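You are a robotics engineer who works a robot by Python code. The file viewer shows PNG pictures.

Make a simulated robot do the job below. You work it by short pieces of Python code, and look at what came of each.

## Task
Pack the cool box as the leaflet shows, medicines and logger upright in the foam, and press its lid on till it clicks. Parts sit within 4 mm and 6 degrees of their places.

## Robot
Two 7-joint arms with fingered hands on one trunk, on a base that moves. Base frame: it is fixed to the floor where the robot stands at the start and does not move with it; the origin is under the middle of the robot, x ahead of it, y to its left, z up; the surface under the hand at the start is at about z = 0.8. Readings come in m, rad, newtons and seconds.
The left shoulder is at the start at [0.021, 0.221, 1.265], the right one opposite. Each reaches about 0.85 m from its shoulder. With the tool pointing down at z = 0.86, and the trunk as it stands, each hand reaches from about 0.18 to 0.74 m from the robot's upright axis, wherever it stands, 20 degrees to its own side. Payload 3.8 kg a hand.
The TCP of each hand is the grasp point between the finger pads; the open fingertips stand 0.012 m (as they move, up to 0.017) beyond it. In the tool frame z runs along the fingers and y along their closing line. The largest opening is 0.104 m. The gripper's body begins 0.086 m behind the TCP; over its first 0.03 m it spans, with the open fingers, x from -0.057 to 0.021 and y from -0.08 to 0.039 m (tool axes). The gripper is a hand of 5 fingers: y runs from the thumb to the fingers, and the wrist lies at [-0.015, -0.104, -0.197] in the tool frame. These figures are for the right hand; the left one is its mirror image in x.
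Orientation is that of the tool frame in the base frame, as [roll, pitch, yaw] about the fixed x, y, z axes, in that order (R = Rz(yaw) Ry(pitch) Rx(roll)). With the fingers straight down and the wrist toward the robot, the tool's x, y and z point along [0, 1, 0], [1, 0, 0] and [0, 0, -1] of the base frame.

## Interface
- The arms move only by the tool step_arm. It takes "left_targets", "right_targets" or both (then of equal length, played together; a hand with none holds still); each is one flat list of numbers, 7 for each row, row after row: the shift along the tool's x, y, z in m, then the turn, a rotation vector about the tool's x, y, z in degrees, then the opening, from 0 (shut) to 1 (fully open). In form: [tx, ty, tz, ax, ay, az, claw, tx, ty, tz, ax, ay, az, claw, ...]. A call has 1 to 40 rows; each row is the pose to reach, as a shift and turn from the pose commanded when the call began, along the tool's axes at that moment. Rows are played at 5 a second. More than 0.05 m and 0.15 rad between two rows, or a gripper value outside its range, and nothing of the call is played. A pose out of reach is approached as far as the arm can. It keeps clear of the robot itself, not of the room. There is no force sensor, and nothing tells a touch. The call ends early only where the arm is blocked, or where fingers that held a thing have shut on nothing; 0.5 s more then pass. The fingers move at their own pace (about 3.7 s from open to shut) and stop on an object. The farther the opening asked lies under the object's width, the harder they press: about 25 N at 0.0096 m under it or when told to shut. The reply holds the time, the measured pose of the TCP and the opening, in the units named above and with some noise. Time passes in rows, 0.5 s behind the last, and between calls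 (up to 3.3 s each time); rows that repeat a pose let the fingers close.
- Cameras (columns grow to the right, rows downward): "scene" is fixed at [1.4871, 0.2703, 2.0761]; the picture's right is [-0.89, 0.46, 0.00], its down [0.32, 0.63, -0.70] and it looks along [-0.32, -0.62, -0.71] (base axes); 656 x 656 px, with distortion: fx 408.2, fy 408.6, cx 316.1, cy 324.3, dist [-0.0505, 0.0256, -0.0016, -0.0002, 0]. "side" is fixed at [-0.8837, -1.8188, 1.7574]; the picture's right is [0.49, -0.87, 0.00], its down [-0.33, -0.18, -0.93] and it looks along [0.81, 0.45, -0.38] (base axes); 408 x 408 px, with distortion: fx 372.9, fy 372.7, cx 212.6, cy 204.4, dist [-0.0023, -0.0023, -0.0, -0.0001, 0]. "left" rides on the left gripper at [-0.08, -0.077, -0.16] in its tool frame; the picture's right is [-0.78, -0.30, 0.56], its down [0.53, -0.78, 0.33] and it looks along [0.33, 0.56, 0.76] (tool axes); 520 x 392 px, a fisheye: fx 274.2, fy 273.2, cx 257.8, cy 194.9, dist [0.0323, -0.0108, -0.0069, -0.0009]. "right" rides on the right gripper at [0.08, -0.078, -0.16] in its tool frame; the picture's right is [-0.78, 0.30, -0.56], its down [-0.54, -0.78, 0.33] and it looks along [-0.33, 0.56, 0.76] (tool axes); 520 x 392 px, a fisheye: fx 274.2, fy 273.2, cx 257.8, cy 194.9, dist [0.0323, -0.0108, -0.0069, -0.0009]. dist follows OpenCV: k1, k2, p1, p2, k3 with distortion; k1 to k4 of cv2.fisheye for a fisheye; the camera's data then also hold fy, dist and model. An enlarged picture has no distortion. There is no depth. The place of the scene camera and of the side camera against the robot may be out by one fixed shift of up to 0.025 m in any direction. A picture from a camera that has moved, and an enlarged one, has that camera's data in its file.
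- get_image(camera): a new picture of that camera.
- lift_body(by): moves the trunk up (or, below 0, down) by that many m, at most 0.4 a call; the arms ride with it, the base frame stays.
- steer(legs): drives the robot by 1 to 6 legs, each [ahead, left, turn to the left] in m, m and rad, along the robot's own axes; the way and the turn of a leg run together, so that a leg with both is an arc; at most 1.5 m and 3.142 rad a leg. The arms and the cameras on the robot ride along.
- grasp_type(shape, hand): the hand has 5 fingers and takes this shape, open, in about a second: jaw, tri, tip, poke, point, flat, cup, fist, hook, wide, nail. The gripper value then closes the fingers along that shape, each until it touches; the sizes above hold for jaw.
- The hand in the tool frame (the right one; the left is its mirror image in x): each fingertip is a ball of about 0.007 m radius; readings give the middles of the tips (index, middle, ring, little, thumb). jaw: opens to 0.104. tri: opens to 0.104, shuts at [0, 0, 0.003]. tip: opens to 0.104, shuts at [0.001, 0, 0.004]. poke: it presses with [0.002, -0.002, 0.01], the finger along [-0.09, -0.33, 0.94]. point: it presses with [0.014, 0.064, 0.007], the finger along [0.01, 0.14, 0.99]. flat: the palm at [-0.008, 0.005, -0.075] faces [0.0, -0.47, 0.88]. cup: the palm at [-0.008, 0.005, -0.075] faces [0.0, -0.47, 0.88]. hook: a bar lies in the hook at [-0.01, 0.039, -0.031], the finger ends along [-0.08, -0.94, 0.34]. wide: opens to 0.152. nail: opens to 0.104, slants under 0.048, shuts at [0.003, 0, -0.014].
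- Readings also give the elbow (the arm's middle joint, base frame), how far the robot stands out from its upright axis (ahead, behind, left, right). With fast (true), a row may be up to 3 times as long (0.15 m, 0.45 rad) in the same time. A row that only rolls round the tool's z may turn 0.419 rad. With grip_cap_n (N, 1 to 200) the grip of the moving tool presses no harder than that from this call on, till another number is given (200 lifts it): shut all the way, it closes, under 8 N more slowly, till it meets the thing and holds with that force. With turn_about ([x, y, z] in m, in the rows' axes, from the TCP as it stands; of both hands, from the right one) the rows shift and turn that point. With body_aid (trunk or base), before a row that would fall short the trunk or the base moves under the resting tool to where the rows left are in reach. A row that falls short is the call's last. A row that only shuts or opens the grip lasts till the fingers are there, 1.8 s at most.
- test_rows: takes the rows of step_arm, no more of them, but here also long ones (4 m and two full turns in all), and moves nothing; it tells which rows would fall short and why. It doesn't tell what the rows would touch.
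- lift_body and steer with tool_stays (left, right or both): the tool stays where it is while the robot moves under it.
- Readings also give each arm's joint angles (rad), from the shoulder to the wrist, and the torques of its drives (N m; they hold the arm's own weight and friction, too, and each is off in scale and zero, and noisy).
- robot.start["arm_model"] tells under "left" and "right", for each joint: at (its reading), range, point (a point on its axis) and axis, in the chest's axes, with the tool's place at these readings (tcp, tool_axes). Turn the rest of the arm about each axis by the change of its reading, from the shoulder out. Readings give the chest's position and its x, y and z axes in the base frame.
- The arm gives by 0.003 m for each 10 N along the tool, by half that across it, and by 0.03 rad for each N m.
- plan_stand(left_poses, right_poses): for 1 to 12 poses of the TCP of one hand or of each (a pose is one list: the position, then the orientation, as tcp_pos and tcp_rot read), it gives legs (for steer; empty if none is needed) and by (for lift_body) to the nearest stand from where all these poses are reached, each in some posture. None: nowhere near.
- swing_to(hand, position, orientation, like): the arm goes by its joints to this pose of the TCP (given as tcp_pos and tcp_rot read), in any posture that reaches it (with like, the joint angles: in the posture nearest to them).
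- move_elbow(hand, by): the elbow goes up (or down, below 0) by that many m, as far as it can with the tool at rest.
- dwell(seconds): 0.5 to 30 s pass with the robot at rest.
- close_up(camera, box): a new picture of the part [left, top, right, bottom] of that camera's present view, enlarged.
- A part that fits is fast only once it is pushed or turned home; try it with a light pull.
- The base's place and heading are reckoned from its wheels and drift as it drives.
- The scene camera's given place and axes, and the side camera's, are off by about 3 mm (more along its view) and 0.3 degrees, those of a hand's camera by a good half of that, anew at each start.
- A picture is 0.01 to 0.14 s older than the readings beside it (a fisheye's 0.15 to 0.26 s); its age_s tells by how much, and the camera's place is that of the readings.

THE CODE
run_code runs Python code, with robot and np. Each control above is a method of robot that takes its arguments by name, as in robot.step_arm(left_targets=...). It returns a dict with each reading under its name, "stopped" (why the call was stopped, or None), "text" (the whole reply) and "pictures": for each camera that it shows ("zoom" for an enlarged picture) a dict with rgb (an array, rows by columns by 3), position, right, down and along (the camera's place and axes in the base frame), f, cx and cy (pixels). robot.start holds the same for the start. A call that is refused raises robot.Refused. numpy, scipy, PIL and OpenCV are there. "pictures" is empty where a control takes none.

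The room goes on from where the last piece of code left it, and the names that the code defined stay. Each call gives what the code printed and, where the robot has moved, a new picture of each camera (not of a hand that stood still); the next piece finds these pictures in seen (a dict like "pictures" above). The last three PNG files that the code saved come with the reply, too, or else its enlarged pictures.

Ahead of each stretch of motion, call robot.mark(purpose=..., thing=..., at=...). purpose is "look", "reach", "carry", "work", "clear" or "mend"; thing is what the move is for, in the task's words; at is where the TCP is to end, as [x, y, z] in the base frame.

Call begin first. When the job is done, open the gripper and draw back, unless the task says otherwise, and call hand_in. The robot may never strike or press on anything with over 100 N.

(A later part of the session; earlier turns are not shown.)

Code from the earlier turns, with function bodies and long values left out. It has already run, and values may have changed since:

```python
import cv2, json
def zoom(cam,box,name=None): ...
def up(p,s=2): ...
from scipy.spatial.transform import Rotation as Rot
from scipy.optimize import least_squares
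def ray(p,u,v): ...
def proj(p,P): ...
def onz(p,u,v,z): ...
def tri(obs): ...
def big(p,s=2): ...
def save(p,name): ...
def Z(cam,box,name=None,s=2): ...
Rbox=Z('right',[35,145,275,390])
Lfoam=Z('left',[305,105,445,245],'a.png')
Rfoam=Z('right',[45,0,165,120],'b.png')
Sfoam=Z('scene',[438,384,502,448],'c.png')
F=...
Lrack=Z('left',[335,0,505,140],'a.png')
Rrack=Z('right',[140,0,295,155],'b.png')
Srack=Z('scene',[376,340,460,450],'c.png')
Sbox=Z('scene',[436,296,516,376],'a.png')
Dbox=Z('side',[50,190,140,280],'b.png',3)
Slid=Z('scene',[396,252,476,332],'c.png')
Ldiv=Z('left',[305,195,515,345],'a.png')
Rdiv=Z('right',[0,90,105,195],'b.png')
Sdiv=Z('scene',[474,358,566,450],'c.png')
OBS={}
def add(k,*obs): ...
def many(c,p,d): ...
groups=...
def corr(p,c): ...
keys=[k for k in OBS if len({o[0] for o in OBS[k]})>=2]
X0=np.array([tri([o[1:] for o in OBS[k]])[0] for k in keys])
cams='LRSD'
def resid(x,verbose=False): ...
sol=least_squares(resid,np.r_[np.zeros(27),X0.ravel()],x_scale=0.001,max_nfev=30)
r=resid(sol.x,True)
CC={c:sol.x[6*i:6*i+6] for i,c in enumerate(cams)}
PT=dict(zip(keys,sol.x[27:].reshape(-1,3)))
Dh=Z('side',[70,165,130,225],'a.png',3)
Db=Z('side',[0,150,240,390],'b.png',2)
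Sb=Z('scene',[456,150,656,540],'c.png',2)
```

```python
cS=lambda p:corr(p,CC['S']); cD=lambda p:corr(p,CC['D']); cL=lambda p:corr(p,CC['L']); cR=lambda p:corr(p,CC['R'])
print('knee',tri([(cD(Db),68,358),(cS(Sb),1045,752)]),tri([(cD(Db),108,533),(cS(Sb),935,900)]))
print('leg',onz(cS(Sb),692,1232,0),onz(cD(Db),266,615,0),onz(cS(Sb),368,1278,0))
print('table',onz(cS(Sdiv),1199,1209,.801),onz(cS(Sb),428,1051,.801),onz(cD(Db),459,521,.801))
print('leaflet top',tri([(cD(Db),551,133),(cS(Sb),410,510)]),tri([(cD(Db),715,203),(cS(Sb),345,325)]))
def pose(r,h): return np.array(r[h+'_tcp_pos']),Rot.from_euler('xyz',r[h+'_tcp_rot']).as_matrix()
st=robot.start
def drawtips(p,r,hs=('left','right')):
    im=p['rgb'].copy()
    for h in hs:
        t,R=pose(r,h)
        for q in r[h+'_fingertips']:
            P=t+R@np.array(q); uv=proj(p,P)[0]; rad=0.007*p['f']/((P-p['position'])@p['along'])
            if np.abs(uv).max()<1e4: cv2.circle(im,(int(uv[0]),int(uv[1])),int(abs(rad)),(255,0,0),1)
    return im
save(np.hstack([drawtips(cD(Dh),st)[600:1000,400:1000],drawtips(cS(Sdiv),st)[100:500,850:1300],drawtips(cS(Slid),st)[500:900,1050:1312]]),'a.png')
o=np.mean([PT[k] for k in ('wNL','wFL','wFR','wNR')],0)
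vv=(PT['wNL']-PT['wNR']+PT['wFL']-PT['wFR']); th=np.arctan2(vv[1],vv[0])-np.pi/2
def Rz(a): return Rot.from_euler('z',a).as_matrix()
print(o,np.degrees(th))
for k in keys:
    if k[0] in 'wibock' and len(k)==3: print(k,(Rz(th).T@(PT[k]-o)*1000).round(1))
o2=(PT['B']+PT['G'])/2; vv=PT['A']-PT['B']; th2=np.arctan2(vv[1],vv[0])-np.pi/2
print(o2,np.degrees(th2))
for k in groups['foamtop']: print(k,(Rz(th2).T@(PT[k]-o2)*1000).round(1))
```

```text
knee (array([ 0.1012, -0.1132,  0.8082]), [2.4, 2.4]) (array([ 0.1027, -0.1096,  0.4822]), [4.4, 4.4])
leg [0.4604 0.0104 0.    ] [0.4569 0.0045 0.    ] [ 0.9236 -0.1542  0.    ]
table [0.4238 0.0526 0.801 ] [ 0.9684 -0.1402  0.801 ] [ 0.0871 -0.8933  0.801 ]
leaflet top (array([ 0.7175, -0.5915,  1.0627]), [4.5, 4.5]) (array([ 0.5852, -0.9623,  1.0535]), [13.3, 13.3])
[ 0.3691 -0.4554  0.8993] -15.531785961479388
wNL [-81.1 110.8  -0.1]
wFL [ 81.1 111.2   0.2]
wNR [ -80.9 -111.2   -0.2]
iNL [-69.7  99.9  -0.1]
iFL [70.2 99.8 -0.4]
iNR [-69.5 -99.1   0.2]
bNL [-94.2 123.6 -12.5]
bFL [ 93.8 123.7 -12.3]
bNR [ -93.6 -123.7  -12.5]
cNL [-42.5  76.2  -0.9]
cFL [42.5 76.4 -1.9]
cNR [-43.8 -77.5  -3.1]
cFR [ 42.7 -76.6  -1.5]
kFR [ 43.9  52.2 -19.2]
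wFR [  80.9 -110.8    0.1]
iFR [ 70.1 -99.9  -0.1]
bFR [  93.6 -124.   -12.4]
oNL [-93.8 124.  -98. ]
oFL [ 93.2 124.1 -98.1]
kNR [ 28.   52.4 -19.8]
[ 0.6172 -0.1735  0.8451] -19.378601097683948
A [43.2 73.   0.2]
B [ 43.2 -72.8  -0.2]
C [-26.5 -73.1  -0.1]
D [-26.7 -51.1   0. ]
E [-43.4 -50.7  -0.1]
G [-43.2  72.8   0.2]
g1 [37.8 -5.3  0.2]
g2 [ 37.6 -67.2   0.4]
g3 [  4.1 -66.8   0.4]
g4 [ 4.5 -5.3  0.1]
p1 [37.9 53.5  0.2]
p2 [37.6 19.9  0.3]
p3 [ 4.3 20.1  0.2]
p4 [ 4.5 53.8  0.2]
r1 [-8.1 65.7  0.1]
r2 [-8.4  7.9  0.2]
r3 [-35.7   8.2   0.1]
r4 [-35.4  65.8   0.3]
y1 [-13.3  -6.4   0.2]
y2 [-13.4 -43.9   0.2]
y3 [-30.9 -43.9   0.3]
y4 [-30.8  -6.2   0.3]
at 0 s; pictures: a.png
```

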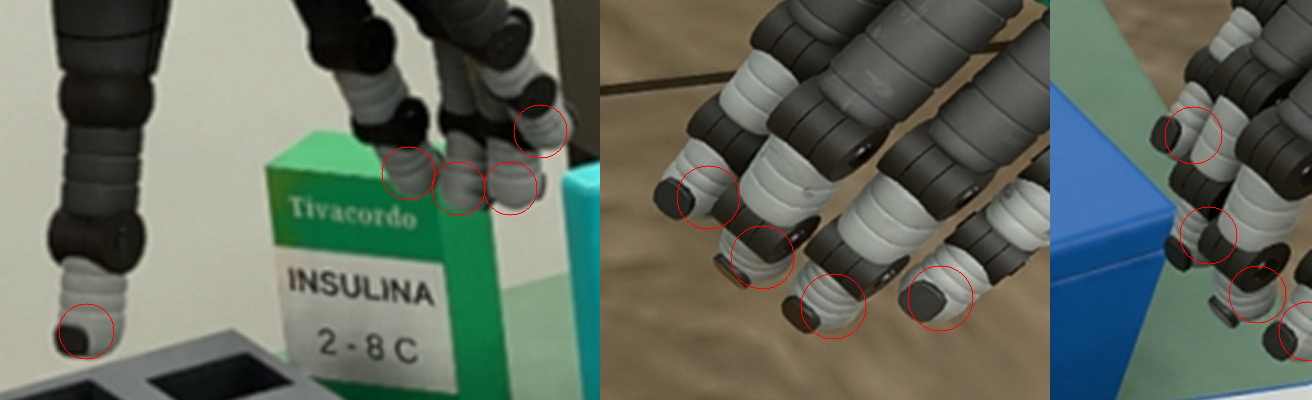

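```python
from scipy.ndimage import map_coordinates, gaussian_filter
import itertools
def cub_edges(lo,hi,r=0.,only=None):
    lo=np.array(lo,float);hi=np.array(hi,float);E=[];I=np.eye(3)
    for a in range(3):
        b,c=[i for i in range(3) if i!=a]
        for sb in (-1,1):
            for sc in (-1,1):
                if only=='top' and not (a!=2 and sc==1): continue
                if only=='nobottom' and (a!=2 and sc==-1): continue
                P=np.zeros(3);P[b]=hi[b] if sb>0 else lo[b];P[c]=hi[c] if sc>0 else lo[c]
                P0=P.copy();P1=P.copy();P0[a]=lo[a]+r;P1[a]=hi[a]-r
                E.append((P0,P1,sb*I[b],sc*I[c],r))
    return E
def hole_edges(x0,x1,y0,y1,z,r=0.):
    up_=np.array([0,0,1.]);A=np.array
    return [(A([x0,y0,z]),A([x0,y1,z]),up_,A([1.,0,0]),r),(A([x1,y0,z]),A([x1,y1,z]),up_,A([-1.,0,0]),r),(A([x0,y0,z]),A([x1,y0,z]),up_,A([0,1.,0]),r),(A([x0,y1,z]),A([x1,y1,z]),up_,A([0,-1.,0]),r)]
def m_cub(d):
    lo=[-d['sx']/2,-d['sy']/2,0];hi=[d['sx']/2,d['sy']/2,d['sz']]
    return cub_edges(lo,hi,d['r']),[(lo,hi)]
def m_lid(d):
    lo=[-d['sx']/2,-d['sy']/2,0];hi=[d['sx']/2,d['sy']/2,d['sz']];l2=[-d['hx']/2,-d['hy']/2,d['sz']];h2=[d['hx']/2,d['hy']/2,d['hz']]
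    return cub_edges(lo,hi,d['r'])+cub_edges(l2,h2,d['hr']),[(lo,hi),(l2,h2)]
def m_foam(d):
    a,b,h=d['sx']/2,d['sy']/2,d['sz'];A=np.array;E=[]
    pts=[(a,b),(a,-b),(d['nx'],-b),(d['nx'],d['ny']),(-a,d['ny']),(-a,b)];ns=[(1,0),(0,-1),(-1,0),(0,-1),(-1,0),(0,1)]
    for i in range(6):
        p,q=pts[i],pts[(i+1)%6];n=A([*ns[i],0.])
        E.append((A([*p,h]),A([*q,h]),n,A([0,0,1.]),0.));E.append((A([*p,0]),A([*q,0]),n,A([0,0,-1.]),0.))
        if i!=3: E.append((A([*p,0]),A([*p,h]),n,A([*ns[i-1],0.]),0.))
    for k in 'gpry': E+=hole_edges(d[k+'cx']-d[k+'w']/2,d[k+'cx']+d[k+'w']/2,d[k+'cy']-d[k+'l']/2,d[k+'cy']+d[k+'l']/2,h)
    return E,[([d['nx'],-b,0],[a,b,h]),([-a,d['ny'],0],[a,b,h])]
def m_box(d):
    E=cub_edges([-d['ox'],-d['oy'],0],[d['ox'],d['oy'],d['oz']],.002)+cub_edges([-d['wx'],-d['wy'],d['oz']],[d['wx'],d['wy'],d['wz']],.001,'nobottom')+hole_edges(-d['ix'],d['ix'],-d['iy'],d['iy'],d['wz'],.001)
    S=[([-d['ox'],-d['oy'],0],[d['ox'],d['oy'],d['fz']])]
    def B(x0,x1,y0,y1,z0,z1): return ([min(x0,x1),min(y0,y1),z0],[max(x0,x1),max(y0,y1),z1])
    for s in (-1,1):
        S+=[B(s*d['ix'],s*d['ox'],-d['oy'],d['oy'],0,d['oz']),B(-d['ox'],d['ox'],s*d['iy'],s*d['oy'],0,d['oz']),B(s*d['ix'],s*d['wx'],-d['wy'],d['wy'],0,d['wz']),B(-d['wx'],d['wx'],s*d['iy'],s*d['wy'],0,d['wz'])]
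        for t in (-1,1):
            for b in (B(s*d['cx'],s*d['ix'],t*d['cy'],t*d['iy'],d['fz'],d['cz']),B(s*d['ax0'],s*d['ax1'],t*d['ay'],t*d['cy'],d['fz'],d['az']),B(s*d['bx'],s*d['cx'],t*d['by0'],t*d['by1'],d['fz'],d['az'])):
                S.append(b)
                for e in cub_edges(*b,0.):
                    m=(e[0]+e[1])/2
                    if abs(abs(m[0])-d['ix'])<1e-9 or abs(abs(m[1])-d['iy'])<1e-9: continue
                    E.append(e)
    b=B(d['kx0'],d['kx1'],d['ky0'],d['ky1'],d['fz'],d['kz']);S.append(b);E+=cub_edges(*b,.0005)
    return E,S
def OP(d): return np.array([d['x'],d['y'],d['z']]),Rot.from_rotvec([d.get('ex',0),d.get('ey',0),0]).as_matrix()@Rz(d['yaw'])@d.get('R0',np.eye(3))
def occluded(o,P,objs,eps=0.0006):
    occ=np.zeros(len(P),bool)
    for d in objs:
        t,R=OP(d);ol=R.T@(o-t);D=(P-o)@R;D[np.abs(D)<1e-12]=1e-12
        e=eps+0.35*d.get('r',0)
        for lo,hi in d['m'](d)[1]:
            t0=(np.array(lo)+e-ol)/D;t1=(np.array(hi)-e-ol)/D
            a=np.minimum(t0,t1).max(1);b=np.maximum(t0,t1).min(1)
            occ|=(a<b)&(a<1)&(b>0)
    return occ
def edge_pts(d,o,idx,s,E=None):
    if E is None: E=d['m'](d)[0]
    t,R=OP(d);ol=R.T@(o-t)
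    P0=np.array([e[0] for e in E])[idx];P1=np.array([e[1] for e in E])[idx];n1=np.array([e[2] for e in E])[idx];n2=np.array([e[3] for e in E])[idx];r=np.array([e[4] for e in E])[idx][:,None]
    P=P0+(P1-P0)*s[:,None];T=P1-P0;T/=np.linalg.norm(T,axis=1)[:,None]
    C=P-r*(n1+n2);V=ol-C
    f1=((ol-P)*n1).sum(1)>0;f2=((ol-P)*n2).sum(1)>0
    N=np.cross(T,V);N/=np.linalg.norm(N,axis=1)[:,None];N*=np.sign((N*(n1+n2)).sum(1))[:,None]
    N=np.where((f1&f2)[:,None],(n1+n2)/2**.5,N)
    return (C+r*N)@R.T+t,T@R.T,f1,f2,r[:,0]
def samples(d,p,others,step=0.003):
    E=d['m'](d)[0];idx=[];s=[]
    for i,e in enumerate(E):
        L=np.linalg.norm(e[1]-e[0]);n=int((L-.002)/step)
        if n>=1: idx+=[i]*n;s+=list((.001+(np.arange(n)+.5)/n*(L-.002))/L)
    idx=np.array(idx);s=np.array(s);o=np.array(p['position'])
    P,T,f1,f2,r=edge_pts(d,o,idx,s,E)
    ok=(f1|f2)&~((f1&f2)&(r>0.0015))&((P-o)@p['along']>0.02)
    ok&=~occluded(o,P,[d]+[x for x in others if x is not d])
    for c,rad in p.get('balls',[]):
        D=P-o;L=np.linalg.norm(D,axis=1);D=D/L[:,None];a=D@(c-o)
        ok&=~((np.linalg.norm((c-o)-a[:,None]*D,axis=1)<rad)&(a<L+rad))
    uv=proj(p,P);H,W=p['rgb'].shape[:2];ok&=(uv[:,0]>8)&(uv[:,1]>8)&(uv[:,0]<W-8)&(uv[:,1]<H-8)
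    if 'mask' in p:
        for (l,t_,r_,b_) in p['mask']: ok&=~((uv[:,0]>l)&(uv[:,0]<r_)&(uv[:,1]>t_)&(uv[:,1]<b_))
    tv=proj(p,P+T*1e-4)-uv;ln=np.linalg.norm(tv,axis=1);tv/=ln[:,None]+1e-12
    nv=np.stack([-tv[:,1],tv[:,0]],1)
    Nn=np.cross(T,P-o);Nn/=np.linalg.norm(Nn,axis=1)[:,None]
    sc=np.abs(((proj(p,P+Nn*1e-4)-uv)*nv).sum(1))/1e-4
    return idx[ok],s[ok],uv[ok],nv[ok],sc[ok]
def find_edges(p,uv,nv,sc,rng,thr=1.2):
    if '_g' not in p: p['_g']=cv2.GaussianBlur(p['rgb'].astype(np.float32),(0,0),1.0)
    R=np.maximum(rng*sc,2.5);K=int(np.ceil(R.max()*2))+2;ts=np.arange(-K,K+1)*.5
    tv=np.stack([nv[:,1],-nv[:,0]],1);prof=0
    for a in (-3,0,3):
        Q=uv[:,None]+nv[:,None]*ts[None,:,None]+a*tv[:,None]
        prof=prof+cv2.remap(p['_g'],Q[...,0].astype(np.float32),Q[...,1].astype(np.float32),cv2.INTER_LINEAR,borderMode=cv2.BORDER_REPLICATE)/3
    g=np.linalg.norm(np.gradient(prof,.5,axis=1),axis=2);g=gaussian_filter(g,(0,1.2))
    pk=np.zeros_like(g,bool);pk[:,1:-1]=(g[:,1:-1]>=g[:,:-2])&(g[:,1:-1]>g[:,2:])
    w=g*pk*(np.abs(ts)[None]<=R[:,None])*np.exp(-.5*(ts[None]/R[:,None])**2*2)
    j=np.clip(w.argmax(1),1,len(ts)-2);i=np.arange(len(uv));a,b,c=g[i,j-1],g[i,j],g[i,j+1]
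    off=ts[j]+.5*np.clip(.5*(a-c)/(a-2*b+c-1e-9),-1,1)
    return uv+nv*off[:,None],(w.max(1)>0)&(b>thr),b
def fit(items,views,others=None,rngs=(.004,.002,.001,.001),camfree=None,verbose=True,prior=None):
    """items: [(obj,[keys])]; views: [(camname,pic)]; camfree: {camname:(sig_pos,sig_rot)} changes CC"""
    others=list(W.values()) if others is None else others; camfree=camfree or {}
    pk=[(d,k) for d,ks in items for k in ks];cn=list(camfree);C0={c:CC[c].copy() for c in cn};p0=np.array([d[k] for d,k in pk])
    sig=np.array([(prior or {}).get(k,0.3 if k in('yaw','ex','ey') else 0.02) for d,k in pk])
    def setx(x):
        for (d,k),v in zip(pk,x): d[k]=v
        for i,c in enumerate(cn): CC[c]=x[len(pk)+6*i:len(pk)+6*i+6].copy()
    for rng in rngs:
        M=[]
        for c,p in views:
            if '_g' not in p: p['_g']=cv2.GaussianBlur(p['rgb'].astype(np.float32),(0,0),1.0)
            q=corr(p,CC[c])
            for d,_ in items:
                idx,s,uv,nv,sc=samples(d,q,others)
                if len(idx)<2: continue
                m,ok,b=find_edges(q,uv,nv,sc,rng)
                if ok.sum(): M.append((c,p,d,idx[ok],s[ok],m[ok],nv[ok],sc[ok],np.clip(b[ok]/5,.3,1)))
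        def res(x,split=False):
            setx(x);out=[];Es={id(d):d['m'](d)[0] for d,_ in items};qs={id(p):corr(p,CC[c]) for c,p in views}
            for c,p,d,idx,s,m,nv,sc,w in M:
                q=qs[id(p)];P=edge_pts(d,q['position'],idx,s,Es[id(d)])[0]
                out.append(((proj(q,P)-m)*nv).sum(1)/sc*1000)
            if split: return out
            return np.concatenate(out)
        x=np.r_[[d[k] for d,k in pk],np.concatenate([CC[c] for c in cn]) if cn else []]
        xp=np.r_[p0,np.concatenate([C0[c] for c in cn]) if cn else []];sg=np.r_[sig,np.concatenate([[camfree[c][0]]*3+[camfree[c][1]]*3 for c in cn]) if cn else []]
        w0=np.concatenate([m[-1] for m in M])
        r0=res(x);J=np.stack([(res(x+1e-6*np.eye(len(x))[i])-r0)/1e-6 for i in range(len(x))],1);J=np.clip(J,-1e4,1e4);dx=np.zeros(len(x))
        for it in range(15):
            r=r0+J@dx;w=w0/(1+(r/(rng*250))**2)/0.6**2
            H=J.T@(J*w[:,None])+np.diag(1/sg**2);dx=np.linalg.solve(H,-J.T@(w*r0)-(x-xp)/sg**2)
        x=x+dx;setx(x)
    if verbose:
        sd=np.sqrt(np.diag(np.linalg.inv(H)));out=res(x,True)
        for d,ks in items:
            print(d['name'],' '.join('%s=%.1f(%.1f)'%((k,)+tuple((np.degrees(v) if k in('yaw','ex','ey') else v*1000) for v in (d[k],sd[[i for i,(a,b) in enumerate(pk) if a is d and b==k][0]]))) for k in ks),'|',' '.join('%s:%d/%.2f'%(m[0],len(o),np.median(np.abs(o))) for m,o in zip(M,out) if m[2] is d))
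        for c in cn: print(c,CC[c])
def overlay(c,p,objs=None,col=(255,0,255)):
    q=corr(p,CC[c]);im=p['rgb'].copy()
    for d in (objs or W.values()):
        for u,v in samples(d,q,list(W.values()),.002)[2]: cv2.circle(im,(int(round(u*16)),int(round(v*16))),16,col,-1,cv2.LINE_AA,4)
    return im
ZT=0.8012
def cubfrom(name,pts,sz,r,z=ZT):
    pts=np.array(pts);c=pts.mean(0);ex=(pts[1]-pts[0]+pts[2]-pts[3])/2;ey=(pts[3]-pts[0]+pts[2]-pts[1])/2
    yaw=np.arctan2(ex[1],ex[0]) if np.linalg.norm(ex)>np.linalg.norm(ey) else np.arctan2(ey[1],ey[0])-np.pi/2
    return dict(name=name,m=m_cub,x=c[0],y=c[1],z=z,yaw=yaw,ex=0.,ey=0.,sx=np.linalg.norm(ex),sy=np.linalg.norm(ey),sz=sz,r=r)
W={}
W['green']=cubfrom('green',[PT[k] for k in('gt3','gt2','gt1','gt4')],.091,.0005)
W['red']=cubfrom('red',[PT[k] for k in('rtR','rtF','rtL','rtN')],.091,.0005)
W['purple']=cubfrom('purple',[PT[k] for k in('pR','pF','pL','pN')],.087,.0005)
W['div']=cubfrom('div',[PT[k] for k in('dNR','dFR','dFL','dNL')],.008,.001,z=.8217)
yt=tri([(cS(Sdiv),305,124),(cR(Rdiv),830,587)]);print(yt)
W['logger']=dict(name='logger',m=m_cub,x=yt[0][0],y=yt[0][1],z=ZT,yaw=np.radians(-10),ex=0.,ey=0.,sx=.035,sy=.015,sz=yt[0][2]-ZT,r=.0025)
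for n,s_,r_,L in (('t1',(742,722),(402,243),.15),('b1',(685,572),(517,377),.082),('t2',(630,427),(608,506),.15),('b2',(579,292),(712,627),.082),('t3',(528,161),(800,752),.15)):
    X,e=tri([(cS(Srack),*s_),(cR(Rrack),*r_)]);print(n,X,e)
    W[n]=dict(name=n,m=m_cub,x=X[0],y=X[1],z=.8052,yaw=np.radians(-19.5),ex=0.,ey=0.,sx=L,sy=.019,sz=X[2]-.8052,r=.003)
W['foam']=dict(name='foam',m=m_foam,x=o2[0],y=o2[1],z=ZT,yaw=th2,ex=0.,ey=0.,sx=.0864,sy=.146,sz=.044,nx=-.0266,ny=-.051,gcx=.021,gcy=-.0361,gw=.0334,gl=.0617,pcx=.021,pcy=.0368,pw=.0334,pl=.0336,rcx=-.0219,rcy=.0369,rw=.0273,rl=.0577,ycx=-.0221,ycy=-.0251,yw=.0175,yl=.0376)
W['box']=dict(name='box',m=m_box,x=o[0],y=o[1],z=ZT,yaw=th,ex=0.,ey=0.,ox=.0945,oy=.1245,oz=.086,wx=.081,wy=.111,wz=.098,ix=.07,iy=.1,fz=.012,cx=.043,cy=.0765,cz=.0965,ax0=.0447,ax1=.048,ay=.067,az=.0955,bx=.034,by0=.0745,by1=.078,kx0=.028,kx1=.0445,ky0=.0523,ky1=.074,kz=.0785,r=.002)
lp=[onz(cS(Slid),u,v,.8812) for u,v in((675,205),(132,351),(602,878),(1174,704))]
W['lid']=cubfrom('lid',lp,.08,.002);W['lid'].update(m=m_lid,hx=.022,hy=.11,hz=.1,hr=.003)
V0=[('L',Lfoam),('L',Lrack),('L',Ldiv),('R',Rbox),('R',Rfoam),('R',Rrack),('R',Rdiv),('S',Sfoam),('S',Srack),('S',Sbox),('S',Slid),('S',Sdiv),('D',Dbox)]
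Dlid=Z('side',[110,225,182,297],None,3);Dbox2=Z('side',[72,210,137,275],None,3);Drack=Z('side',[100,180,165,245],None,3);Rlid=Z('right',[225,285,385,391]);Rbox2=Z('right',[60,165,180,285]);Rbox3=Z('right',[150,255,270,375]);Lrack2=Z('left',[300,20,420,140])
V0+=[('D',Dlid),('D',Dbox2),('D',Drack),('R',Rlid),('R',Rbox2),('R',Rbox3),('L',Lrack2)]
import time;t0=time.time()
for n in ('green','red','purple','logger'): fit([(W[n],['x','y','yaw','sx','sy','sz'])],V0)
for n in ('div','t1','b1','t2','b2','t3'): fit([(W[n],['x','y','z','yaw','sx','sy','sz'])],V0)
fit([(W['lid'],['x','y','yaw','sx','sy','sz','hx','hy','hz'])],V0)
fit([(W['foam'],[k for k in W['foam'] if k not in('name','m','z','ex','ey')])],V0,rngs=(.0015,.001))
fit([(W['box'],[k for k in W['box'] if k not in('name','m','z','ex','ey','r')])],V0,rngs=(.0015,.001,.001))
print(time.time()-t0)
save(overlay('S',Sbox),'a.png');save(overlay('R',Rbox2),'b.png');save(overlay('R',Rrack),'c.png')
```

```text
(array([ 0.4464, -0.2674,  0.8886]), [0.8, 0.8])
t1 [ 0.7873 -0.2565  0.9018] [3.3, 3.3]
b1 [ 0.7706 -0.309   0.9025] [1.1, 1.1]
t2 [ 0.7517 -0.3594  0.9012] [2.7, 2.7]
b2 [ 0.7349 -0.4106  0.9026] [1.2, 1.2]
t3 [ 0.7161 -0.4621  0.9006] [2.4, 2.4]
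green x=727.6(0.0) y=-141.4(0.0) yaw=14.4(0.1) sx=31.9(0.1) sy=59.4(0.1) sz=91.3(0.1) | L:163/0.13 L:48/0.37 L:117/0.22 R:157/0.19 R:91/0.15 R:3/0.25 S:168/0.14 S:166/0.49 D:130/0.33 D:39/0.29 D:123/0.27 L:63/0.14
red x=846.9(0.1) y=-188.4(0.0) yaw=-56.7(0.1) sx=25.9(0.1) sy=55.0(0.2) sz=91.4(0.1) | L:92/0.09 L:126/0.49 R:77/0.25 R:111/0.33 S:159/0.42 D:63/0.32 D:56/0.18 L:157/0.11
purple x=412.3(0.1) y=-166.7(0.1) yaw=26.6(0.2) sx=31.5(0.1) sy=31.9(0.1) sz=86.9(0.1) | L:98/0.12 R:32/0.17 R:40/0.23 R:133/0.09 S:132/0.37 D:124/0.20 D:75/0.16
logger x=446.8(0.1) y=-267.1(0.1) yaw=-12.8(0.5) sx=35.8(0.1) sy=16.0(0.2) sz=89.2(0.1) | L:78/0.14 R:62/0.09 R:78/0.23 S:51/0.13 S:78/0.35 D:34/0.14 D:34/0.12 R:32/0.14
div x=507.5(0.0) y=-51.3(0.0) z=821.2(0.1) yaw=-18.9(0.0) sx=175.8(0.1) sy=124.1(0.1) sz=9.0(0.1) | L:102/0.07 L:250/0.32 R:113/0.09 R:107/0.04 S:75/0.16 S:293/0.06 D:264/0.18 D:119/0.12
t1 x=788.9(0.1) y=-258.2(0.0) z=806.0(0.2) yaw=-19.3(0.0) sx=149.5(0.2) sy=19.9(0.1) sz=99.2(0.2) | L:71/0.11 L:140/0.40 R:49/0.11 R:106/0.09 S:42/0.13 S:147/0.34 D:102/0.18 D:25/0.25 D:95/0.11 L:158/0.13
b1 x=771.1(0.1) y=-309.0(0.0) z=806.4(0.4) yaw=-19.6(0.1) sx=82.0(0.2) sy=20.2(0.1) sz=98.6(0.4) | L:27/0.15 L:101/0.51 R:66/0.07 S:73/0.26 D:38/0.15 D:40/0.14 L:116/0.09
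t2 x=753.0(0.1) y=-359.9(0.0) z=806.7(0.2) yaw=-19.4(0.0) sx=150.4(0.2) sy=19.7(0.1) sz=98.4(0.2) | L:27/0.18 L:147/0.20 R:145/0.24 S:92/0.25 D:76/0.11 D:40/0.26 D:104/0.27 L:129/0.10
b2 x=735.2(0.1) y=-410.9(0.1) z=804.1(0.6) yaw=-19.5(0.1) sx=82.5(0.3) sy=19.8(0.2) sz=100.9(0.6) | L:109/0.15 R:109/0.19 S:65/0.26 D:16/0.08 D:6/0.22 D:40/0.16
t3 x=717.4(0.1) y=-461.8(0.0) z=806.2(0.2) yaw=-19.4(0.0) sx=150.5(0.2) sy=19.6(0.1) sz=99.0(0.2) | L:141/0.30 R:14/0.19 R:157/0.16 S:93/0.10 D:45/0.17 D:26/0.49 D:34/0.23 D:109/0.36
lid x=338.5(0.0) y=-763.8(0.0) yaw=-5.4(0.0) sx=190.2(0.1) sy=250.6(0.1) sz=79.4(0.1) hx=19.3(0.2) hy=109.6(0.4) hz=102.2(0.1) | R:72/0.10 S:14/0.46 S:349/0.38 D:139/0.26 D:398/0.16 D:104/0.25 D:55/0.15 R:285/0.12 R:35/0.17
foam x=617.2(0.0) y=-173.6(0.0) yaw=-19.5(0.0) sx=86.8(0.1) sy=146.2(0.1) sz=43.8(0.0) nx=-26.7(0.1) ny=-50.6(0.1) gcx=21.1(0.1) gcy=-35.7(0.1) gw=33.6(0.1) gl=61.4(0.2) pcx=21.0(0.1) pcy=37.2(0.1) pw=33.7(0.1) pl=33.6(0.2) rcx=-22.0(0.1) rcy=37.1(0.1) rw=27.7(0.1) rl=57.6(0.2) ycx=-21.9(0.1) ycy=-24.9(0.1) yw=17.6(0.1) yl=37.6(0.2) | L:415/0.12 L:400/0.32 R:451/0.07 R:79/0.11 R:233/0.07 S:422/0.16 S:178/0.27 S:213/0.13 D:391/0.20 D:388/0.18 D:178/0.16
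box x=369.2(0.0) y=-455.0(0.0) yaw=-15.5(0.0) ox=95.2(0.0) oy=124.8(0.0) oz=85.9(0.1) wx=81.5(0.0) wy=111.5(0.0) wz=98.5(0.0) ix=70.0(0.0) iy=100.0(0.0) fz=12.3(0.2) cx=42.0(0.0) cy=76.0(0.0) cz=96.5(0.1) ax0=44.5(0.1) ax1=47.9(0.0) ay=66.5(0.1) az=96.4(0.1) bx=33.0(0.1) by0=75.2(0.1) by1=78.1(0.1) kx0=27.6(0.1) kx1=44.2(0.1) ky0=51.9(0.1) ky1=74.4(0.1) kz=78.9(0.1) | L:56/0.08 L:93/0.49 R:1428/0.22 R:38/0.14 S:92/0.30 S:1235/0.23 S:420/0.26 S:47/0.31 D:946/0.16 D:287/0.11 D:965/0.14 D:547/0.13 R:157/0.21 R:665/0.19 R:623/0.22
6.485146522521973
at 0 s; pictures: a.png, b.png, c.png
```

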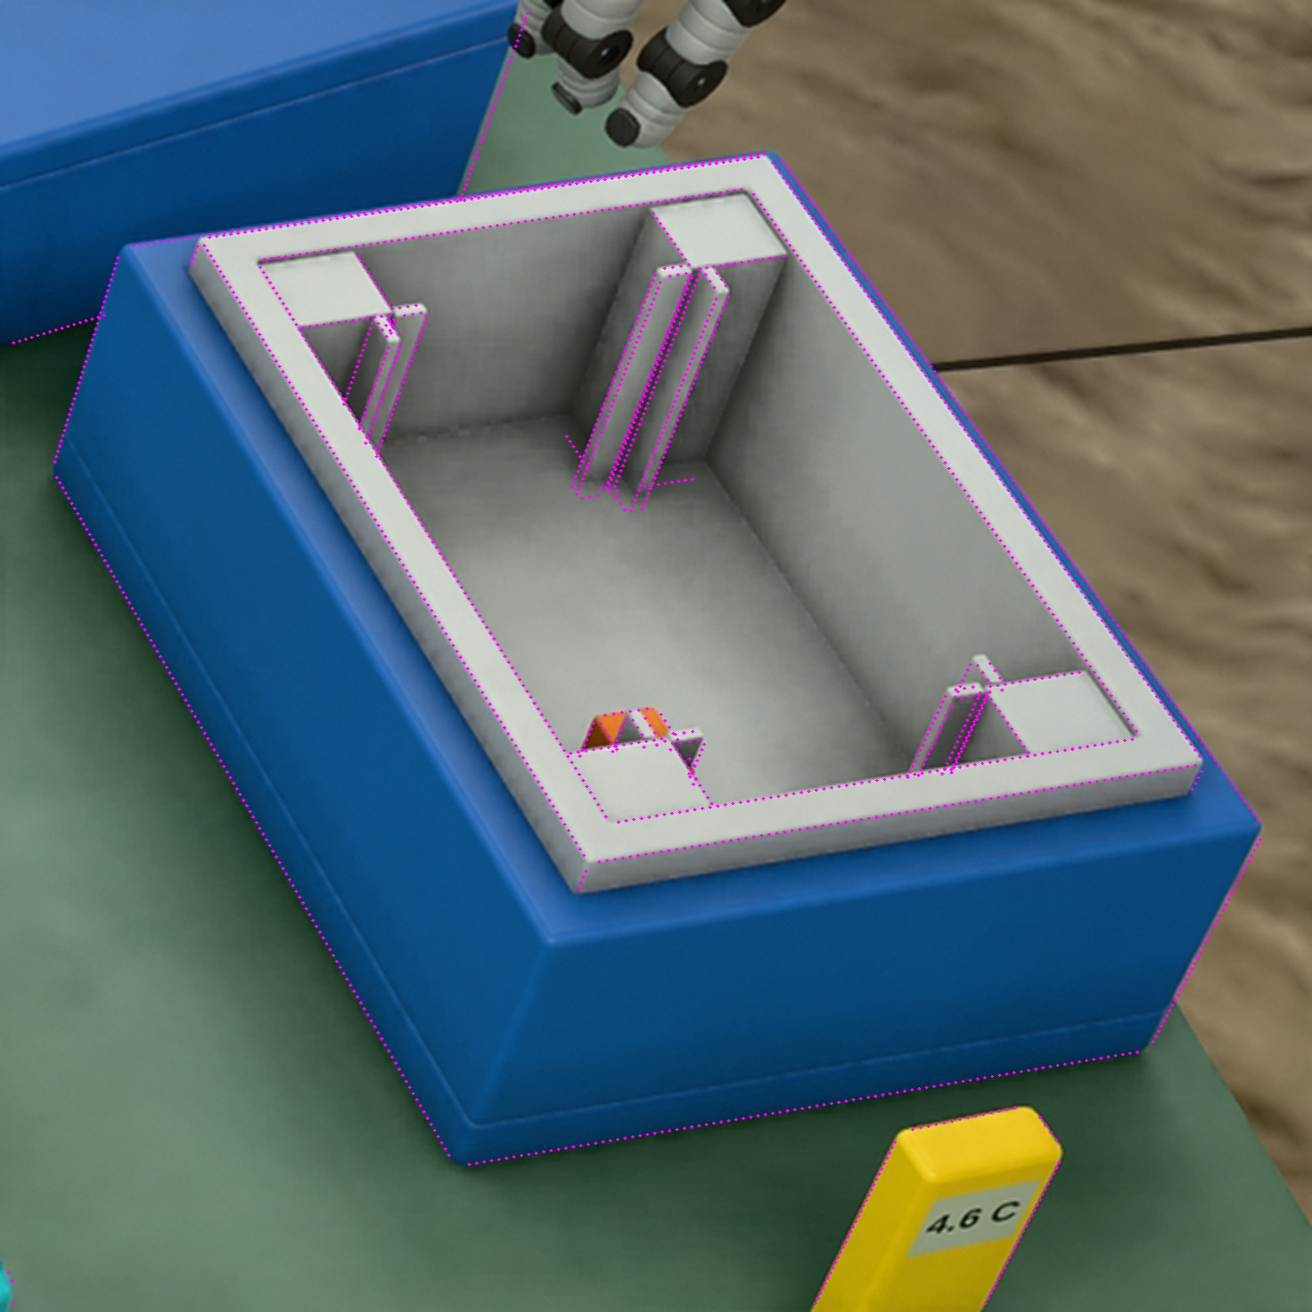

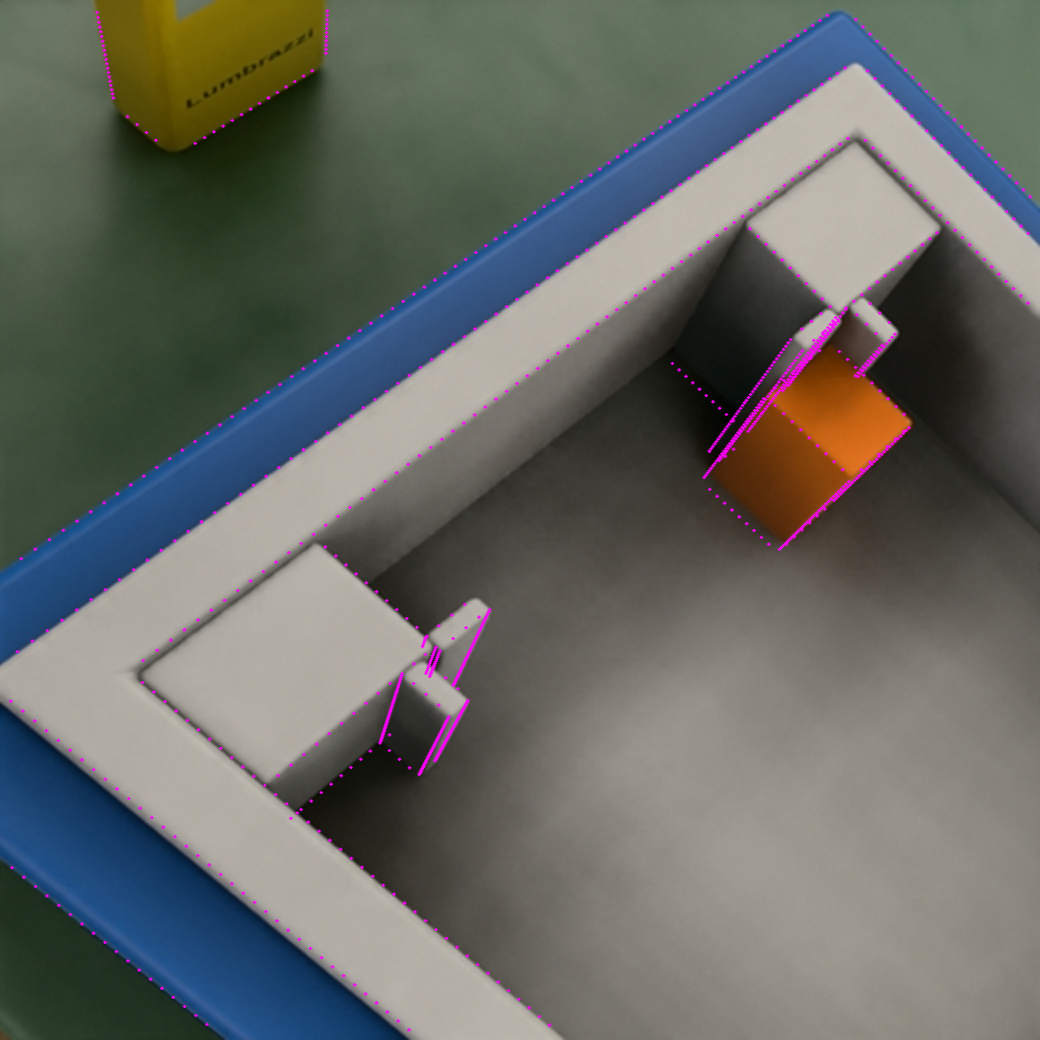

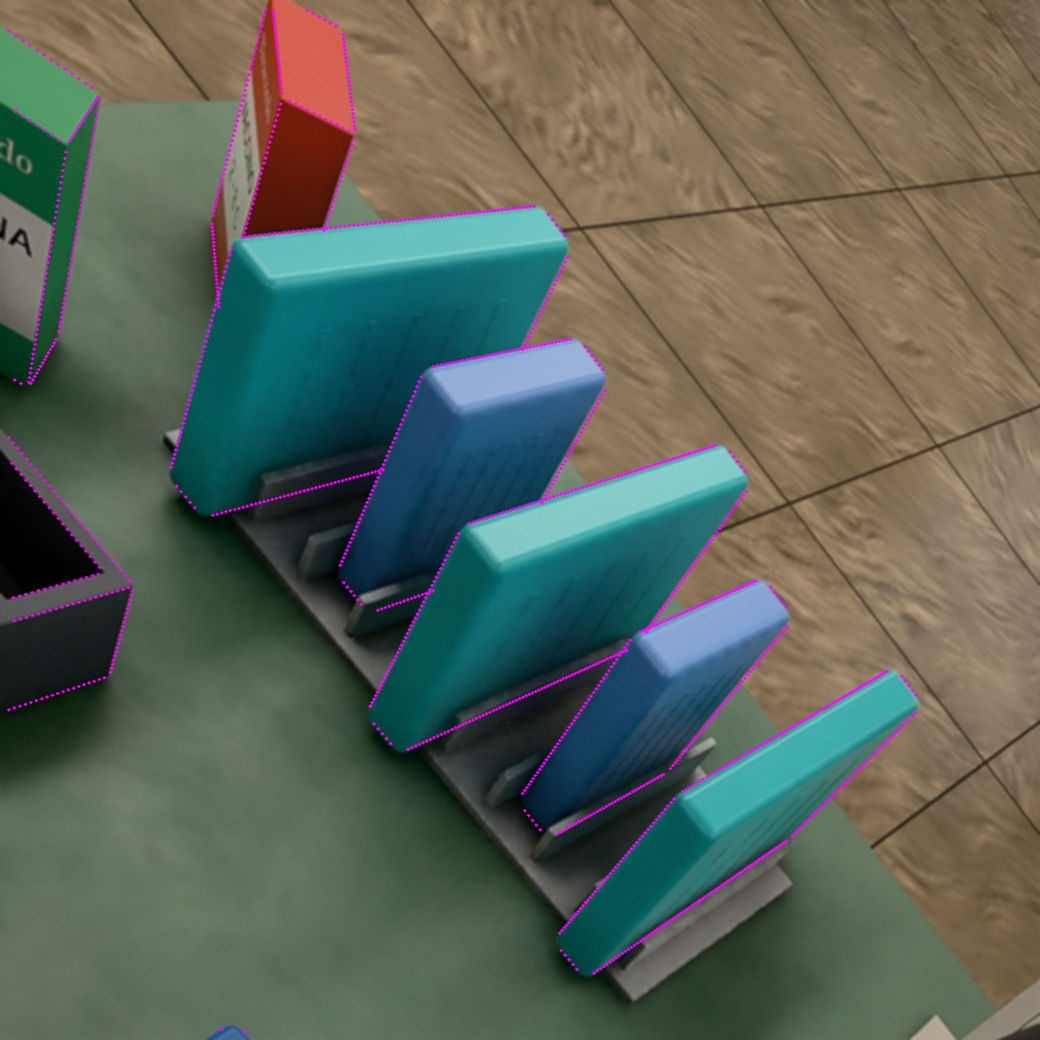

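```python
import copy
W['box']['fz']=.018
for n in ('t1','b1','t2','b2','t3'): W[n]['z']=.8052;W[n]['sz']=.1;W[n]['r']=.004
def allitems():
    it=[(W[n],['x','y','yaw','sx','sy','sz']) for n in ('green','red','purple','logger','t1','b1','t2','b2','t3')]
    it+=[(W['div'],['x','y','z','yaw','sx','sy','sz']),(W['lid'],['x','y','yaw','sx','sy','sz','hx','hy','hz'])]
    it+=[(W['foam'],[k for k in W['foam'] if k not in('name','m','z','ex','ey')]),(W['box'],[k for k in W['box'] if k not in('name','m','z','ex','ey','r')])]
    return it
W_=copy.deepcopy(W);CC_=copy.deepcopy(CC)
def score(views):
    out=[]
    for c,p in views:
        q=corr(p,CC[c]);e=[]
        for d in W.values():
            idx,s,uv,nv,sc=samples(d,q,list(W.values()))
            if len(idx)<2: continue
            m,ok,b=find_edges(q,uv,nv,sc,.001);e+=list(np.abs(((m-uv)*nv).sum(1)/sc)[ok&(b>4)]*1000)
        out.append(np.median(e))
    return np.round(out,2),np.mean(out)
for off in (0,-1,1):
    W=copy.deepcopy(W_);CC=copy.deepcopy(CC_)
    VV=[(c,dict(p,cx=p['cx']+off*(1.5 if c=='D' else 1),cy=p['cy']+off*(1.5 if c=='D' else 1))) for c,p in V0]
    fit(allitems(),VV,rngs=(.0015,.001,.001),camfree={'L':(.0005,.001),'R':(.0005,.001),'S':(.003,.003),'D':(.003,.003)},verbose=False)
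    print(off,score(VV),CC)
```

```text
0 (array([0.12, 0.25, 0.17, 0.17, 0.07, 0.09, 0.06, 0.19, 0.14, 0.11, 0.1 , 0.12, 0.14, 0.07, 0.1 , 0.11, 0.16, 0.19, 0.13, 0.1 ]), np.float64(0.13045792011790924)) {'L': array([ 0.0008, -0.0001, -0.0031,  0.0055,  0.0006,  0.001 ]), 'R': array([-0.0007, -0.0001,  0.0034,  0.0004,  0.0003, -0.0001]), 'S': array([-0.0007,  0.0077,  0.0116,  0.0001,  0.0009,  0.0019]), 'D': array([-0.0024,  0.0079,  0.0171, -0.0002, -0.0008, -0.0006])}
-1 (array([0.08, 0.29, 0.14, 0.16, 0.07, 0.09, 0.06, 0.13, 0.14, 0.1 , 0.1 , 0.11, 0.15, 0.08, 0.12, 0.1 , 0.14, 0.16, 0.14, 0.12]), np.float64(0.12425449746285518)) {'L': array([ 0.0008, -0.0002, -0.0029,  0.0053,  0.0003,  0.0009]), 'R': array([-0.0007,  0.    ,  0.0032,  0.0006,  0.0004, -0.    ]), 'S': array([-0.0014,  0.007 ,  0.0122,  0.0001,  0.0004,  0.0019]), 'D': array([-0.002 ,  0.0079,  0.017 ,  0.0001, -0.0007, -0.0004])}
1 (array([0.21, 0.39, 0.27, 0.21, 0.07, 0.1 , 0.07, 0.21, 0.16, 0.12, 0.1 , 0.11, 0.17, 0.07, 0.1 , 0.13, 0.2 , 0.2 , 0.14, 0.12]), np.float64(0.15713690089259005)) {'L': array([ 0.0006,  0.    , -0.0034,  0.0055,  0.0004,  0.001 ]), 'R': array([-0.0006, -0.0002,  0.0035,  0.0002,  0.0003, -0.0003]), 'S': array([-0.    ,  0.0084,  0.011 , -0.0001,  0.0013,  0.002 ]), 'D': array([-0.0027,  0.0077,  0.0169, -0.0005, -0.001 , -0.0008])}
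at 0 s; pictures: none, as the robot has not moved
```

```python
def big(p,s=2):
    q={k:v for k,v in p.items()}
    q['rgb']=cv2.resize(p['rgb'],None,fx=s,fy=s,interpolation=cv2.INTER_CUBIC)
    q['f']=p['f']*s; q['cx']=(p['cx']+.15)*s-.5; q['cy']=(p['cy']+.15)*s-.5
    if 'fy' in p: q['fy']=p['fy']*s
    return q
for c,p in V0:
    k=.7*(1.5 if c=='D' else 1);p['cx']-=k;p['cy']-=k
W=copy.deepcopy(W_);CC=copy.deepcopy(CC_)
fit(allitems(),V0,rngs=(.0015,.001,.001),camfree={'L':(.0005,.001),'R':(.0005,.001),'S':(.003,.003),'D':(.003,.003)},verbose=False)
for n,d in W.items(): print(n,{k:round(float(np.degrees(v) if k=='yaw' else v*1000),1) for k,v in d.items() if k not in('name','m','ex','ey')})
W0=copy.deepcopy(W);CC0=copy.deepcopy(CC)
AM={h:{k:np.array(v) for k,v in robot.start['arm_model'][h].items()} for h in('left','right')}
def rodr(a,t):
    K=np.array([[0,-a[2],a[1]],[a[2],0,-a[0]],[-a[1],a[0],0]]);return np.eye(3)+np.sin(t)*K+(1-np.cos(t))*K@K
for h in AM: AM[h]['axis']/=np.linalg.norm(AM[h]['axis'],axis=1)[:,None]
def fk(h,q):
    m=AM[h];R=np.eye(3);t=np.zeros(3);P=[];A=[]
    for i in range(7):
        P.append(R@m['point'][i]+t);A.append(R@m['axis'][i])
        Ri=rodr(m['axis'][i],q[i]-m['at'][i]);t=t+R@(m['point'][i]-Ri@m['point'][i]);R=R@Ri
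    return R@m['tcp']+t,R@m['tool_axes'].T,np.array(P),np.array(A)
def ik(h,p,R,q,it=60,mg=0.04):
    m=AM[h];lo=m['range'][:,0]+mg;hi=m['range'][:,1]-mg;q=np.array(q,float);mid=(lo+hi)/2;hw=(hi-lo)/2
    for k in range(it):
        t,Rt,P,A=fk(h,q);e=np.r_[p-t,.3*cv2.Rodrigues(R@Rt.T)[0][:,0]]
        if np.linalg.norm(e)<3e-4 and k>8: break
        J=np.vstack([np.cross(A,t-P).T,.3*A.T]);n=np.linalg.norm(e);e2=e*min(1,.1/n)
        w=np.ones(7)
        for _ in range(2):
            Jw=J*w;Ji=Jw.T@np.linalg.inv(Jw@Jw.T+2e-4*np.eye(6));dq=w*(Ji@e2+(np.eye(7)-Ji@Jw)@(-(.15 if k<it-15 else 0)*((q-mid)/hw)**5))
            w=np.where(((q>=hi)&(dq>0))|((q<=lo)&(dq<0)),0,w)
        q=np.clip(q+dq,lo,hi)
    return q,np.linalg.norm(e)
RD=np.array([[0,1,0],[1,0,0],[0,0,-1.]])
def HR(psi,ty=0,tx=0): return Rz(np.radians(psi))@RD@Rot.from_euler('y',ty,degrees=True).as_matrix()@Rot.from_euler('x',tx,degrees=True).as_matrix()
CH0=np.array(st['chest position']);CR0=np.array(st['chest axes']).T
TH=np.radians(-19.5);U=Rz(TH)[:,0];Vv=Rz(TH)[:,1];Zv=np.array([0,0,1.])
def chest(u,v,hd,dz=0):
    Rb=Rz(TH+np.radians(hd));return u*U+v*Vv+Rb@CH0+dz*Zv,Rb@CR0
rng_=np.random.default_rng(0)
SEED={h:[AM[h]['at']]+[AM[h]['range'][:,0]+(rng_.random(7)*.7+.15)*np.diff(AM[h]['range'])[:,0] for _ in range(7)] for h in AM}
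def reach(h,p,R,ch):
    best=None
    for s in SEED[h]:
        q,e=ik(h,ch[1].T@(p-ch[0]),ch[1].T@R,s)
        if e<.001:
            mg=min((q-AM[h]['range'][:,0]).min(),(AM[h]['range'][:,1]-q).min())
            if best is None or mg>best[0]: best=(mg,q)
    return best
def OW(n,x=0,y=0,z=0):
    t,R=OP(W[n]);return t+R@np.array([x,y,z])
def yawd(n): return np.degrees(W[n]['yaw'])
for n in W: print(n,round(OW(n)@U,3),round(OW(n)@Vv,3))
B=yawd('box')
tests={'foam g':(OW('foam',z=.033),-19.5),'foam g180':(OW('foam',z=.033),160.5),'foam p180':(OW('box',z=.05),B+180),'foam p180hi':(OW('box',z=.16),B+180),'box0':(OW('box',z=.1),B),'box0hi':(OW('box',z=.22),B),'box90':(OW('box',z=.1),B+90),'box-90':(OW('box',y=-.089,z=.1),B-90),
'green':(OW('green',z=.08),yawd('green')),'red':(OW('red',z=.08),yawd('red')),'t1+':(OW('t1',z=.093),70.5),'t1-':(OW('t1',z=.093),-109.5),'t3+':(OW('t3',z=.093),70.5),'t3-':(OW('t3',z=.093),-109.5),'div+':(OW('div'),71),'div-':(OW('div'),-109),'lid':(OW('lid',z=.09),-5.4)}
t0=time.time()
for S_ in ((.2,-.17,0,0),(.2,-.17,0,-.08)):
    ch=chest(*S_);print(S_)
    for h in AM:
        print(h,{k:(lambda b:None if b is None else round(float(b[0]),2))(reach(h,p,HR(psi),ch)) for k,(p,psi) in tests.items()})
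print(time.time()-t0)
for h in AM:
    P=AM[h]['point'];print(np.linalg.norm(P[3]-P[1]),np.linalg.norm(P[5]-P[3]),np.linalg.norm(P[6]-P[5]),AM[h]['tool_axes']@(P[5]-AM[h]['tcp']),AM[h]['tool_axes']@(P[6]-AM[h]['tcp']))
```

```text
green {'x': 726.8, 'y': -141.5, 'z': 801.2, 'yaw': 14.5, 'sx': 31.8, 'sy': 59.6, 'sz': 91.0, 'r': 0.5}
red {'x': 845.9, 'y': -188.4, 'z': 801.2, 'yaw': -57.2, 'sx': 25.8, 'sy': 55.6, 'sz': 91.3, 'r': 0.5}
purple {'x': 411.7, 'y': -166.9, 'z': 801.2, 'yaw': 27.1, 'sx': 31.7, 'sy': 31.8, 'sz': 86.9, 'r': 0.5}
div {'x': 506.8, 'y': -51.4, 'z': 821.1, 'yaw': -19.0, 'sx': 175.8, 'sy': 123.9, 'sz': 8.9, 'r': 1.0}
logger {'x': 446.1, 'y': -267.1, 'z': 801.2, 'yaw': -13.2, 'sx': 35.6, 'sy': 15.9, 'sz': 89.3, 'r': 2.5}
t1 {'x': 787.9, 'y': -258.1, 'z': 805.2, 'yaw': -19.3, 'sx': 149.6, 'sy': 19.9, 'sz': 100.5, 'r': 4.0}
b1 {'x': 770.0, 'y': -308.8, 'z': 805.2, 'yaw': -19.3, 'sx': 82.2, 'sy': 20.0, 'sz': 100.5, 'r': 4.0}
t2 {'x': 752.1, 'y': -359.7, 'z': 805.2, 'yaw': -19.3, 'sx': 150.0, 'sy': 19.8, 'sz': 100.5, 'r': 4.0}
b2 {'x': 734.2, 'y': -410.6, 'z': 805.2, 'yaw': -19.3, 'sx': 82.2, 'sy': 19.9, 'sz': 100.5, 'r': 4.0}
t3 {'x': 716.4, 'y': -461.6, 'z': 805.2, 'yaw': -19.4, 'sx': 149.9, 'sy': 19.8, 'sz': 100.4, 'r': 4.0}
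foam {'x': 616.5, 'y': -173.6, 'z': 801.2, 'yaw': -19.5, 'sx': 86.7, 'sy': 146.5, 'sz': 44.0, 'nx': -26.6, 'ny': -50.8, 'gcx': 21.0, 'gcy': -35.9, 'gw': 33.6, 'gl': 61.4, 'pcx': 21.0, 'pcy': 37.0, 'pw': 33.6, 'pl': 33.6, 'rcx': -22.0, 'rcy': 36.9, 'rw': 27.6, 'rl': 57.6, 'ycx': -21.9, 'ycy': -25.0, 'yw': 17.5, 'yl': 37.6}
box {'x': 368.5, 'y': -454.8, 'z': 801.2, 'yaw': -15.6, 'ox': 94.8, 'oy': 124.6, 'oz': 87.0, 'wx': 81.6, 'wy': 111.5, 'wz': 98.9, 'ix': 70.0, 'iy': 99.9, 'fz': 19.9, 'cx': 42.0, 'cy': 75.7, 'cz': 96.9, 'ax0': 44.6, 'ax1': 47.9, 'ay': 66.2, 'az': 96.9, 'bx': 33.1, 'by0': 74.8, 'by1': 77.9, 'kx0': 27.9, 'kx1': 44.4, 'ky0': 51.7, 'ky1': 74.3, 'kz': 79.1, 'r': 2.0}
lid {'x': 337.8, 'y': -763.6, 'z': 801.2, 'yaw': -5.3, 'sx': 189.4, 'sy': 249.2, 'sz': 80.5, 'r': 2.0, 'hx': 19.4, 'hy': 108.8, 'hz': 103.0, 'hr': 3.0}
green 0.732 0.109
red 0.86 0.105
purple 0.444 -0.02
div 0.495 0.121
logger 0.51 -0.103
t1 0.829 0.02
b1 0.829 -0.034
t2 0.829 -0.088
b2 0.829 -0.142
t3 0.829 -0.196
foam 0.639 0.042
box 0.499 -0.306
lid 0.573 -0.607
(0.2, -0.17, 0, 0)
left {'foam g': 0.53, 'foam g180': 0.33, 'foam p180': 0.25, 'foam p180hi': 0.32, 'box0': 0.32, 'box0hi': 0.25, 'box90': None, 'box-90': 0.46, 'green': 0.76, 'red': 0.57, 't1+': None, 't1-': None, 't3+': None, 't3-': None, 'div+': 0.21, 'div-': 0.64, 'lid': None}
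right {'foam g': 0.11, 'foam g180': None, 'foam p180': 0.34, 'foam p180hi': 0.15, 'box0': None, 'box0hi': None, 'box90': 0.34, 'box-90': 0.11, 'green': None, 'red': None, 't1+': None, 't1-': None, 't3+': None, 't3-': None, 'div+': 0.15, 'div-': None, 'lid': 0.58}
(0.2, -0.17, 0, -0.08)
left {'foam g': 0.37, 'foam g180': 0.29, 'foam p180': 0.31, 'foam p180hi': 0.26, 'box0': 0.25, 'box0hi': 0.27, 'box90': None, 'box-90': 0.47, 'green': 0.63, 'red': 0.81, 't1+': 0.28, 't1-': None, 't3+': None, 't3-': None, 'div+': 0.12, 'div-': 0.47, 'lid': None}
right {'foam g': 0.16, 'foam g180': None, 'foam p180': 0.17, 'foam p180hi': 0.08, 'box0': None, 'box0hi': None, 'box90': 0.23, 'box-90': 0.12, 'green': None, 'red': None, 't1+': None, 't1-': None, 't3+': None, 't3-': None, 'div+': 0.2, 'div-': None, 'lid': 0.46}
5.2108314037323
0.2935174611500992 0.3293377901182918 0.05500736314349198 [ 0.015  -0.1045 -0.1972] [ 0.015  -0.0713 -0.1533]
0.29349686540063763 0.32934717244877026 0.05507059106274418 [-0.0151 -0.1045 -0.1973] [-0.015  -0.0714 -0.1533]
at 0 s; pictures: none, as the robot has not moved
```

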